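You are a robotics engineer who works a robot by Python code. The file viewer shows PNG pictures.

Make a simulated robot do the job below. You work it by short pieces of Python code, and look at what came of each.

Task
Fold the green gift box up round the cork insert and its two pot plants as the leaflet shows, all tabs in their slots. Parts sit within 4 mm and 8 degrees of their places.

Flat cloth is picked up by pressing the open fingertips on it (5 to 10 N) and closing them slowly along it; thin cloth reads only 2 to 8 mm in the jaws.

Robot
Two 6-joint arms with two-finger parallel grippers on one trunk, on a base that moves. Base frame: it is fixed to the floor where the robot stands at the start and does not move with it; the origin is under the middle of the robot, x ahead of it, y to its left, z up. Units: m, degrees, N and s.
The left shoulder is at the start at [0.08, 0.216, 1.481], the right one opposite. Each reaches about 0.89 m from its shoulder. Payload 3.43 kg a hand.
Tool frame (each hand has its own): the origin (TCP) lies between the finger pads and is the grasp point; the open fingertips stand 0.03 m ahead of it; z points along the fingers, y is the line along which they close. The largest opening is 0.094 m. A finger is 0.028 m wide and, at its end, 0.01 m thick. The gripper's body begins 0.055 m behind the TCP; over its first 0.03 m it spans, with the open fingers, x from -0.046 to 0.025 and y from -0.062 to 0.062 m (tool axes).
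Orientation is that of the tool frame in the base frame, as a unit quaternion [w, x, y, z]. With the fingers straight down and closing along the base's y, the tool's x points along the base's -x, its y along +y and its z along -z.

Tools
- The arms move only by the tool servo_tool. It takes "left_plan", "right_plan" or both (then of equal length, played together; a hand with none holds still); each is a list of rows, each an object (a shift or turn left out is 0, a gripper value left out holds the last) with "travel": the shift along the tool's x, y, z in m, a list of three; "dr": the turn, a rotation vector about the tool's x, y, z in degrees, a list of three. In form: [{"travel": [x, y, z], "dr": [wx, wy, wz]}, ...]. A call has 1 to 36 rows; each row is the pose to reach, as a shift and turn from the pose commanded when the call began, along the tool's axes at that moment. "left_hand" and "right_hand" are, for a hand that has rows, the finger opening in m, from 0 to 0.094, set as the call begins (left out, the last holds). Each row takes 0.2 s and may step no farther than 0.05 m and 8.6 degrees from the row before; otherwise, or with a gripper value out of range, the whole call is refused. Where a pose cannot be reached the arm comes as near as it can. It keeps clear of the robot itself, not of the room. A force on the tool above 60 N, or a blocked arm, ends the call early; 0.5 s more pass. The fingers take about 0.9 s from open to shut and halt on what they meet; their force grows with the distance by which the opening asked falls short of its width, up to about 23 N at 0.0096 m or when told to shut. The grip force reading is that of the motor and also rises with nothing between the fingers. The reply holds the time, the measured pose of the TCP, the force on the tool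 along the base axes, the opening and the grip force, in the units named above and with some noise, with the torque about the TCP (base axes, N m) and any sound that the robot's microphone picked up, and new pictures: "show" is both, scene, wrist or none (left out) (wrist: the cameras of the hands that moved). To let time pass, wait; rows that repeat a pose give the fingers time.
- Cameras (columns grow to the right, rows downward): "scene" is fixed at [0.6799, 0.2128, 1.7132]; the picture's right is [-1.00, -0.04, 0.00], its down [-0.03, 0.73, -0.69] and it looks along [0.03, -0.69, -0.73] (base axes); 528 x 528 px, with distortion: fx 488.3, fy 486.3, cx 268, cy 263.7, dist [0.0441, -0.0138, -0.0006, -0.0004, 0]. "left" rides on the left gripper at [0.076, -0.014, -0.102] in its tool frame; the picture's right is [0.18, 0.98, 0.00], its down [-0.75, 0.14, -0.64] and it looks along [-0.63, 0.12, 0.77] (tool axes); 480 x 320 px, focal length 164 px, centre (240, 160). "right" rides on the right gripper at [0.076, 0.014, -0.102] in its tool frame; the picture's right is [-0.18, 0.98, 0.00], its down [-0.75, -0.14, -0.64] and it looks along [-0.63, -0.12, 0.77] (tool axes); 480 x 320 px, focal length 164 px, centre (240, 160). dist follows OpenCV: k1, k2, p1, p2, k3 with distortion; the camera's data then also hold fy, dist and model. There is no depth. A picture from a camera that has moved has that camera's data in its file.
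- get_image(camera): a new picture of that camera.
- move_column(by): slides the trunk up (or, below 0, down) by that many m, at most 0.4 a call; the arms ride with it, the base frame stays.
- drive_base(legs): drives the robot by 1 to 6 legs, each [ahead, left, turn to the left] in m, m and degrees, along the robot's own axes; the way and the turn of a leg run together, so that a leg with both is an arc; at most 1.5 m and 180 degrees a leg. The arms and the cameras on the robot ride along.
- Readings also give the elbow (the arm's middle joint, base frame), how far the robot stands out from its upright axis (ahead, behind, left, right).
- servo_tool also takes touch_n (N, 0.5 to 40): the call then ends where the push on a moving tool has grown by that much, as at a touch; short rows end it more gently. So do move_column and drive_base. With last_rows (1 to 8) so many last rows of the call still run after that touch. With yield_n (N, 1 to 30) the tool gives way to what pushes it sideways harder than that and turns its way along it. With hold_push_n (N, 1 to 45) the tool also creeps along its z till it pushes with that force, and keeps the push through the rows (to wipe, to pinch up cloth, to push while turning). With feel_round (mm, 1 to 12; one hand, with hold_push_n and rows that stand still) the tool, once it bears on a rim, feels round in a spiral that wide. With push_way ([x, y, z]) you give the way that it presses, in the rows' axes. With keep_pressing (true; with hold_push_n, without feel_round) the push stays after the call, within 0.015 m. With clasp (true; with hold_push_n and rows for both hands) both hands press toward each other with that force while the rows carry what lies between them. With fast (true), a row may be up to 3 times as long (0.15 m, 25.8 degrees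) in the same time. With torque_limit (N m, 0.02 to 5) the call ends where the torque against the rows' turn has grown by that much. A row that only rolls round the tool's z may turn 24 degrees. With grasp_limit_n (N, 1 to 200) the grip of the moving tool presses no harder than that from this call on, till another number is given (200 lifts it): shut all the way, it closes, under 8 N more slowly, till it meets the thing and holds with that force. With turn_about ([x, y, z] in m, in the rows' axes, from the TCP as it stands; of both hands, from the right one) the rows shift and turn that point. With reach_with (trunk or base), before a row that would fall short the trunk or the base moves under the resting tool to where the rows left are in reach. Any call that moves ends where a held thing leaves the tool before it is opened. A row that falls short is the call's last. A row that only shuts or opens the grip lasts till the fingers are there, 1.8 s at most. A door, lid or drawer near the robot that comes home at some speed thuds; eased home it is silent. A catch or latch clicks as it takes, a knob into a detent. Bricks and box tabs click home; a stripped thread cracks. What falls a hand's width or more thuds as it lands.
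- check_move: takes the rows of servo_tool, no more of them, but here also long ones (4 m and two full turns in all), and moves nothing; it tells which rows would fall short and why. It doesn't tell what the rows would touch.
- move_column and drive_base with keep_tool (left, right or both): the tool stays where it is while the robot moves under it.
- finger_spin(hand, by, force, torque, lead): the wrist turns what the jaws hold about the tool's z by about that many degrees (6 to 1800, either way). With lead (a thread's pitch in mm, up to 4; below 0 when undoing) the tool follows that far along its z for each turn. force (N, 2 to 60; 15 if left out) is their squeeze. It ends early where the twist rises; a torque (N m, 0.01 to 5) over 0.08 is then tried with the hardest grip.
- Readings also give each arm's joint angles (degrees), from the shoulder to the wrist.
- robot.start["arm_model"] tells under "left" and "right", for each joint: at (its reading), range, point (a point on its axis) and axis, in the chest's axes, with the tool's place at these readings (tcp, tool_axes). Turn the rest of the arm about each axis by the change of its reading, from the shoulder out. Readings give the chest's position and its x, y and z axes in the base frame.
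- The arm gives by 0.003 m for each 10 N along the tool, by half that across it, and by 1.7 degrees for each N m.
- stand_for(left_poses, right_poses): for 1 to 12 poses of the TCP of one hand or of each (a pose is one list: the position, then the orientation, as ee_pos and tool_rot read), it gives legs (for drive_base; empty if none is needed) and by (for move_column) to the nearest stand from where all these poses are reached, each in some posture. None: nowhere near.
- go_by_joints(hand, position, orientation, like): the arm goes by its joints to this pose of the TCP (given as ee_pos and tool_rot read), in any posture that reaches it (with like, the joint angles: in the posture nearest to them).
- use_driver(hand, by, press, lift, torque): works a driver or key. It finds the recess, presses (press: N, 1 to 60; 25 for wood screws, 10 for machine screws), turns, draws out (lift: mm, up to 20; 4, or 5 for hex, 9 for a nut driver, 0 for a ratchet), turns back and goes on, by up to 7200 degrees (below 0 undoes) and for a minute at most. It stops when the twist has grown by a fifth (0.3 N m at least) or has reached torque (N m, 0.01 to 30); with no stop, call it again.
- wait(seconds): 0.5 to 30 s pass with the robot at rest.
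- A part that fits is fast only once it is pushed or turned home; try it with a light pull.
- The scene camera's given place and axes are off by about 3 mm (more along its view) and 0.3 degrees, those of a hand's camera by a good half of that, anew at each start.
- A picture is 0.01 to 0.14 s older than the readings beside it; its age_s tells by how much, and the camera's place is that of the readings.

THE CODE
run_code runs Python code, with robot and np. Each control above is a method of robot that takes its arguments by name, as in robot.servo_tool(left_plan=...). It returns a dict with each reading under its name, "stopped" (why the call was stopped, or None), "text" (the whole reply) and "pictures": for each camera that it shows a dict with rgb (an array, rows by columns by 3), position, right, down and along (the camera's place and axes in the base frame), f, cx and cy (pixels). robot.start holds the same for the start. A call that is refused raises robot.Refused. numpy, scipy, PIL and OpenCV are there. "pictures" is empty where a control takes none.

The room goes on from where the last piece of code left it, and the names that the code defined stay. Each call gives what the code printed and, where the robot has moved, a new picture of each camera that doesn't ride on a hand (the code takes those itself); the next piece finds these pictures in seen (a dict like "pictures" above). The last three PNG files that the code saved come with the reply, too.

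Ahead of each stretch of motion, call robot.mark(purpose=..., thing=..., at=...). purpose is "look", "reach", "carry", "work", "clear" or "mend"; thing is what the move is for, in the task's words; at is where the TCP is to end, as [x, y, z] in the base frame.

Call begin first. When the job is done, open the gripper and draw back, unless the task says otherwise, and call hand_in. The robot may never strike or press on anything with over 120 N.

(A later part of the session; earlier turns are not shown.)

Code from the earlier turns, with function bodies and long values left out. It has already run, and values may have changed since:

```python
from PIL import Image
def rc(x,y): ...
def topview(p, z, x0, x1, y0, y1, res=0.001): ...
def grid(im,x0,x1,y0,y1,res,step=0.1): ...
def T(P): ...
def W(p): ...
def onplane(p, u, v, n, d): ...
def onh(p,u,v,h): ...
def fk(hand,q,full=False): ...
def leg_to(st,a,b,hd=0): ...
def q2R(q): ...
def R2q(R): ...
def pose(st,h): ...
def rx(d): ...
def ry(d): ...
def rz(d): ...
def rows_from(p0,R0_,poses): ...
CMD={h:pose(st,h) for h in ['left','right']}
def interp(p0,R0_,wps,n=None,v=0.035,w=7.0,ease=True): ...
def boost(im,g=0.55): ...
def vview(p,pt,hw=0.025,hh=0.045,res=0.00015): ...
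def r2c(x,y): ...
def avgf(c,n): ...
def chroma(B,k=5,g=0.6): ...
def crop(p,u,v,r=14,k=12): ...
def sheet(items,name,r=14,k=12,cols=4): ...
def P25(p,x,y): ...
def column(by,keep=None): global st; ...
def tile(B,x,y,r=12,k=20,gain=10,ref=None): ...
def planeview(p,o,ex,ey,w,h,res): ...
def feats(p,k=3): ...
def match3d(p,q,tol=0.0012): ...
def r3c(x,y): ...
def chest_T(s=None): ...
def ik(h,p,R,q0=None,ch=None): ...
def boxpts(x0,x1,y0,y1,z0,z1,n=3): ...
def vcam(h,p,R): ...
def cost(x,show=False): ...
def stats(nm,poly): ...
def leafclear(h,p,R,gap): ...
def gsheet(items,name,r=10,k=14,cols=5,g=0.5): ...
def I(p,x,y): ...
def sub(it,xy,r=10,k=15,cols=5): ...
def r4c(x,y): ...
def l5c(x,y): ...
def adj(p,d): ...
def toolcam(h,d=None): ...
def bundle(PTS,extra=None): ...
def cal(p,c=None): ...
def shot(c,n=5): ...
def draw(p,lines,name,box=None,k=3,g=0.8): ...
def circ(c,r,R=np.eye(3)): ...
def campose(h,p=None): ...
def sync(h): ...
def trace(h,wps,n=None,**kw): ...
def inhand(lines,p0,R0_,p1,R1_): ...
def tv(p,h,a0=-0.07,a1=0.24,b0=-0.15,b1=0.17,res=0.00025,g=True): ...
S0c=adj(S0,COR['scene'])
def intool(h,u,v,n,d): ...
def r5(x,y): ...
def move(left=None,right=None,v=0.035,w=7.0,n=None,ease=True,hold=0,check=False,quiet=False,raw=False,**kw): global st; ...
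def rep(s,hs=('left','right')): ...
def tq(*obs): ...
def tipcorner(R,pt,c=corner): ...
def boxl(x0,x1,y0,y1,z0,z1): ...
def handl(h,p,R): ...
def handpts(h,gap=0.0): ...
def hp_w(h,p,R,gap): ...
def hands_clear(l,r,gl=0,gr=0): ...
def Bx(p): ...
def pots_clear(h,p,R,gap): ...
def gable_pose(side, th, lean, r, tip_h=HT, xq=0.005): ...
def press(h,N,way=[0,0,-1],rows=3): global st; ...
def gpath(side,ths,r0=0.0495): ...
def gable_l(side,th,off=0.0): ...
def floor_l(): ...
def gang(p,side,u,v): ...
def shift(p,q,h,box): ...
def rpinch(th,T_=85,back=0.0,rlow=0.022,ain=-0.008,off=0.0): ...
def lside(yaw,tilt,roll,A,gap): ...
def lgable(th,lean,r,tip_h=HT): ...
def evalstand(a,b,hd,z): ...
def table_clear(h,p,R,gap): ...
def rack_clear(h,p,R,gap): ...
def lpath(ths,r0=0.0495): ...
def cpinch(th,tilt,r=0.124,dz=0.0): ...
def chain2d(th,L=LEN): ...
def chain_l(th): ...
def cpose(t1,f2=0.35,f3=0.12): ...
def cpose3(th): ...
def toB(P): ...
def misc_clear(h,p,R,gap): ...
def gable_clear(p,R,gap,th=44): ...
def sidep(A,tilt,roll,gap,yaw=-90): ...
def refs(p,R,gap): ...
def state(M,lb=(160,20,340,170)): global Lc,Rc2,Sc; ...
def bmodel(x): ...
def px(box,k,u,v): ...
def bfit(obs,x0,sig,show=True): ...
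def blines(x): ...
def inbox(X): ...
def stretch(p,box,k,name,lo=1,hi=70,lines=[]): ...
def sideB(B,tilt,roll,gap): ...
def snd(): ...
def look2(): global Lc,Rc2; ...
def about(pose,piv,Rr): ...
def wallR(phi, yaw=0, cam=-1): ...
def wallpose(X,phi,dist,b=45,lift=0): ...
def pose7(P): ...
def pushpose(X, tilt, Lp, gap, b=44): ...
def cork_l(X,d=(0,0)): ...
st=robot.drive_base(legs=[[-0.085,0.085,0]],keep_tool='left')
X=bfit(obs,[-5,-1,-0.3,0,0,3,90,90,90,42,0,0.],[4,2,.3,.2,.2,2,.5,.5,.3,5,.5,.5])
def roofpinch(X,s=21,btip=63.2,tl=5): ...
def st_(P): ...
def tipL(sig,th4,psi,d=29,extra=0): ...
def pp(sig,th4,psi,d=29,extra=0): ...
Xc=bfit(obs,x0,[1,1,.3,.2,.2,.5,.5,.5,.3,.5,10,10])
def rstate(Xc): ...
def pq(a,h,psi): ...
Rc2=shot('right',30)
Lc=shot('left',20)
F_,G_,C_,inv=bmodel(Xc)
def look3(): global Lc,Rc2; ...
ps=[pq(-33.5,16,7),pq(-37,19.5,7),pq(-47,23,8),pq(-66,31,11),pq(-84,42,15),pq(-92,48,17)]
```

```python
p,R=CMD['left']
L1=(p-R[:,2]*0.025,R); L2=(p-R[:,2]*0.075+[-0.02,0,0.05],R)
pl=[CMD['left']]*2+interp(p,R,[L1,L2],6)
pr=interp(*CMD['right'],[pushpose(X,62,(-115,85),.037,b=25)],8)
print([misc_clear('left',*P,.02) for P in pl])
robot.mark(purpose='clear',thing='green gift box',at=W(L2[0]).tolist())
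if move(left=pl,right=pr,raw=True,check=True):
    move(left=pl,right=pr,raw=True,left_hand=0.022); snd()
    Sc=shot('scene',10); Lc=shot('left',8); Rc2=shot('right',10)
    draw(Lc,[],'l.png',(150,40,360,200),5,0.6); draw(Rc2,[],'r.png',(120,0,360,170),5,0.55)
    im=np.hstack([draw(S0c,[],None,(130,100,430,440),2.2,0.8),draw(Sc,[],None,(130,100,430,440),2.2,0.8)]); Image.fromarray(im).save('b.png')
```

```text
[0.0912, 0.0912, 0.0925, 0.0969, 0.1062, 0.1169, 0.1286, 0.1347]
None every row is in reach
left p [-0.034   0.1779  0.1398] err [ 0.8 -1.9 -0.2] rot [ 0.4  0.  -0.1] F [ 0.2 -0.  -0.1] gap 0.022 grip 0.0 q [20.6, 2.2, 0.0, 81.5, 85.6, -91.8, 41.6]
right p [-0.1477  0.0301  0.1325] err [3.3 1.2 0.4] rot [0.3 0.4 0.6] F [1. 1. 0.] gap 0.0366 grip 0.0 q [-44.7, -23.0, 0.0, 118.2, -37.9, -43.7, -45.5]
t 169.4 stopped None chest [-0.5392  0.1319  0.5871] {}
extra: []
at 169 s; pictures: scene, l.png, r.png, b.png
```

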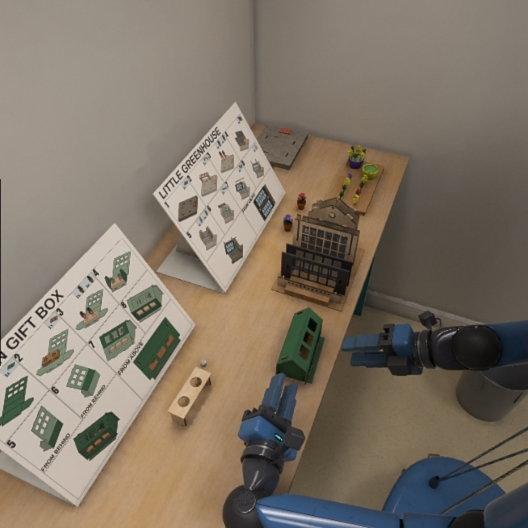

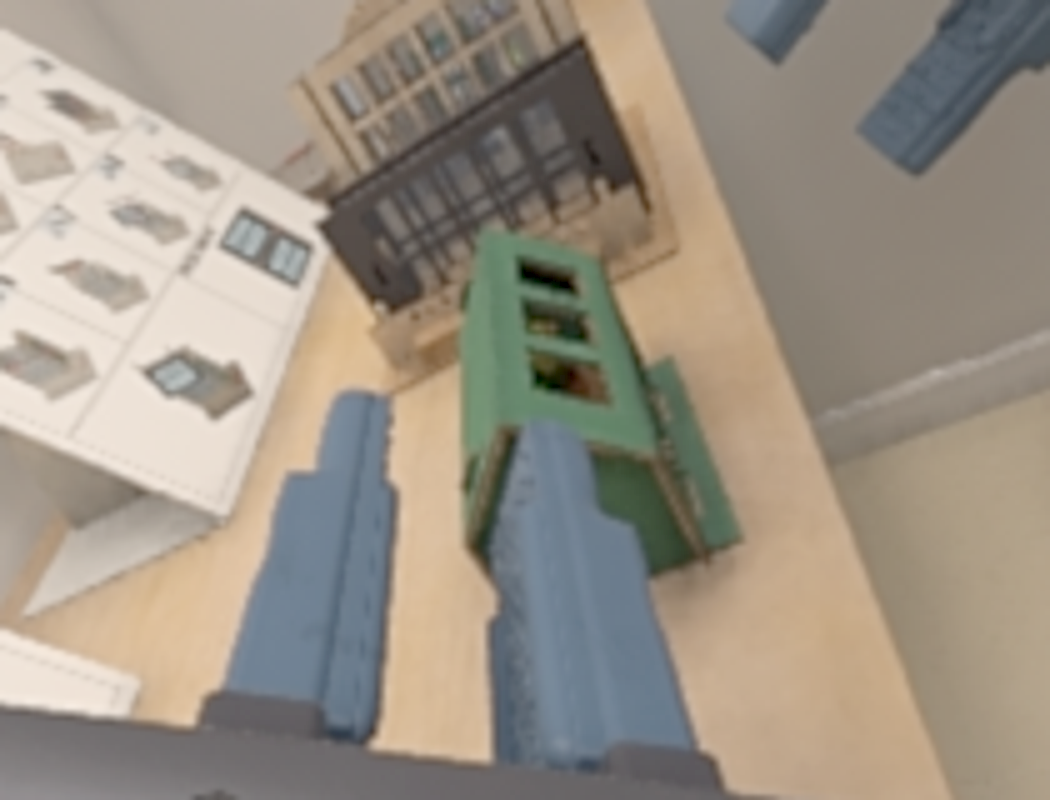

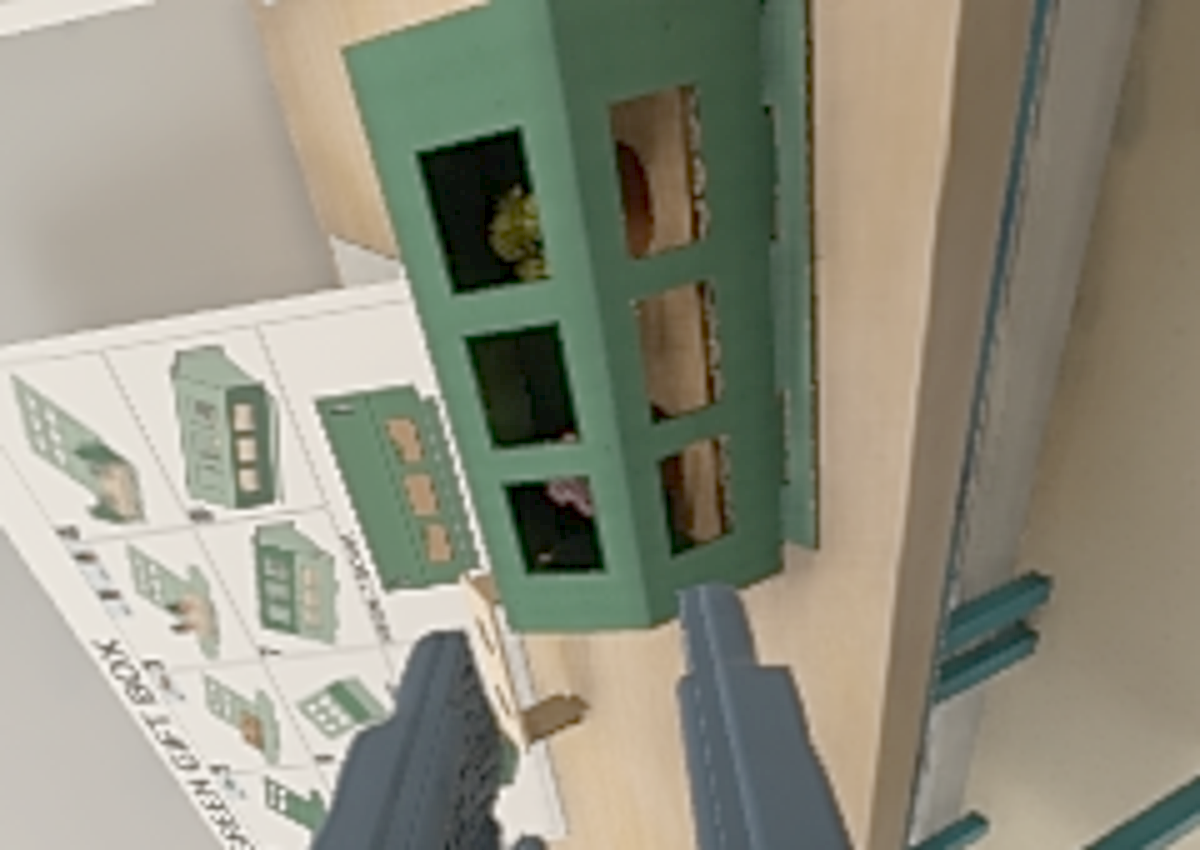

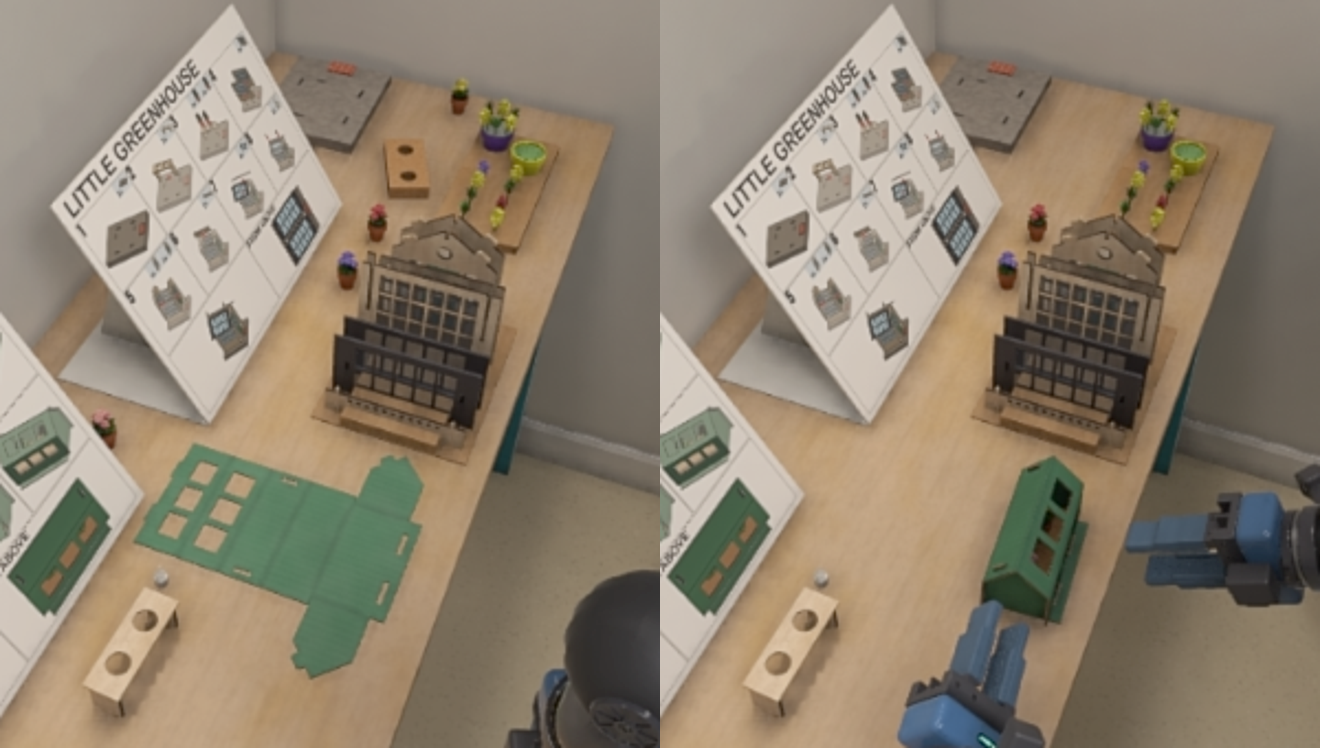

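Request:
hand_in()

```text
Handed in.
```

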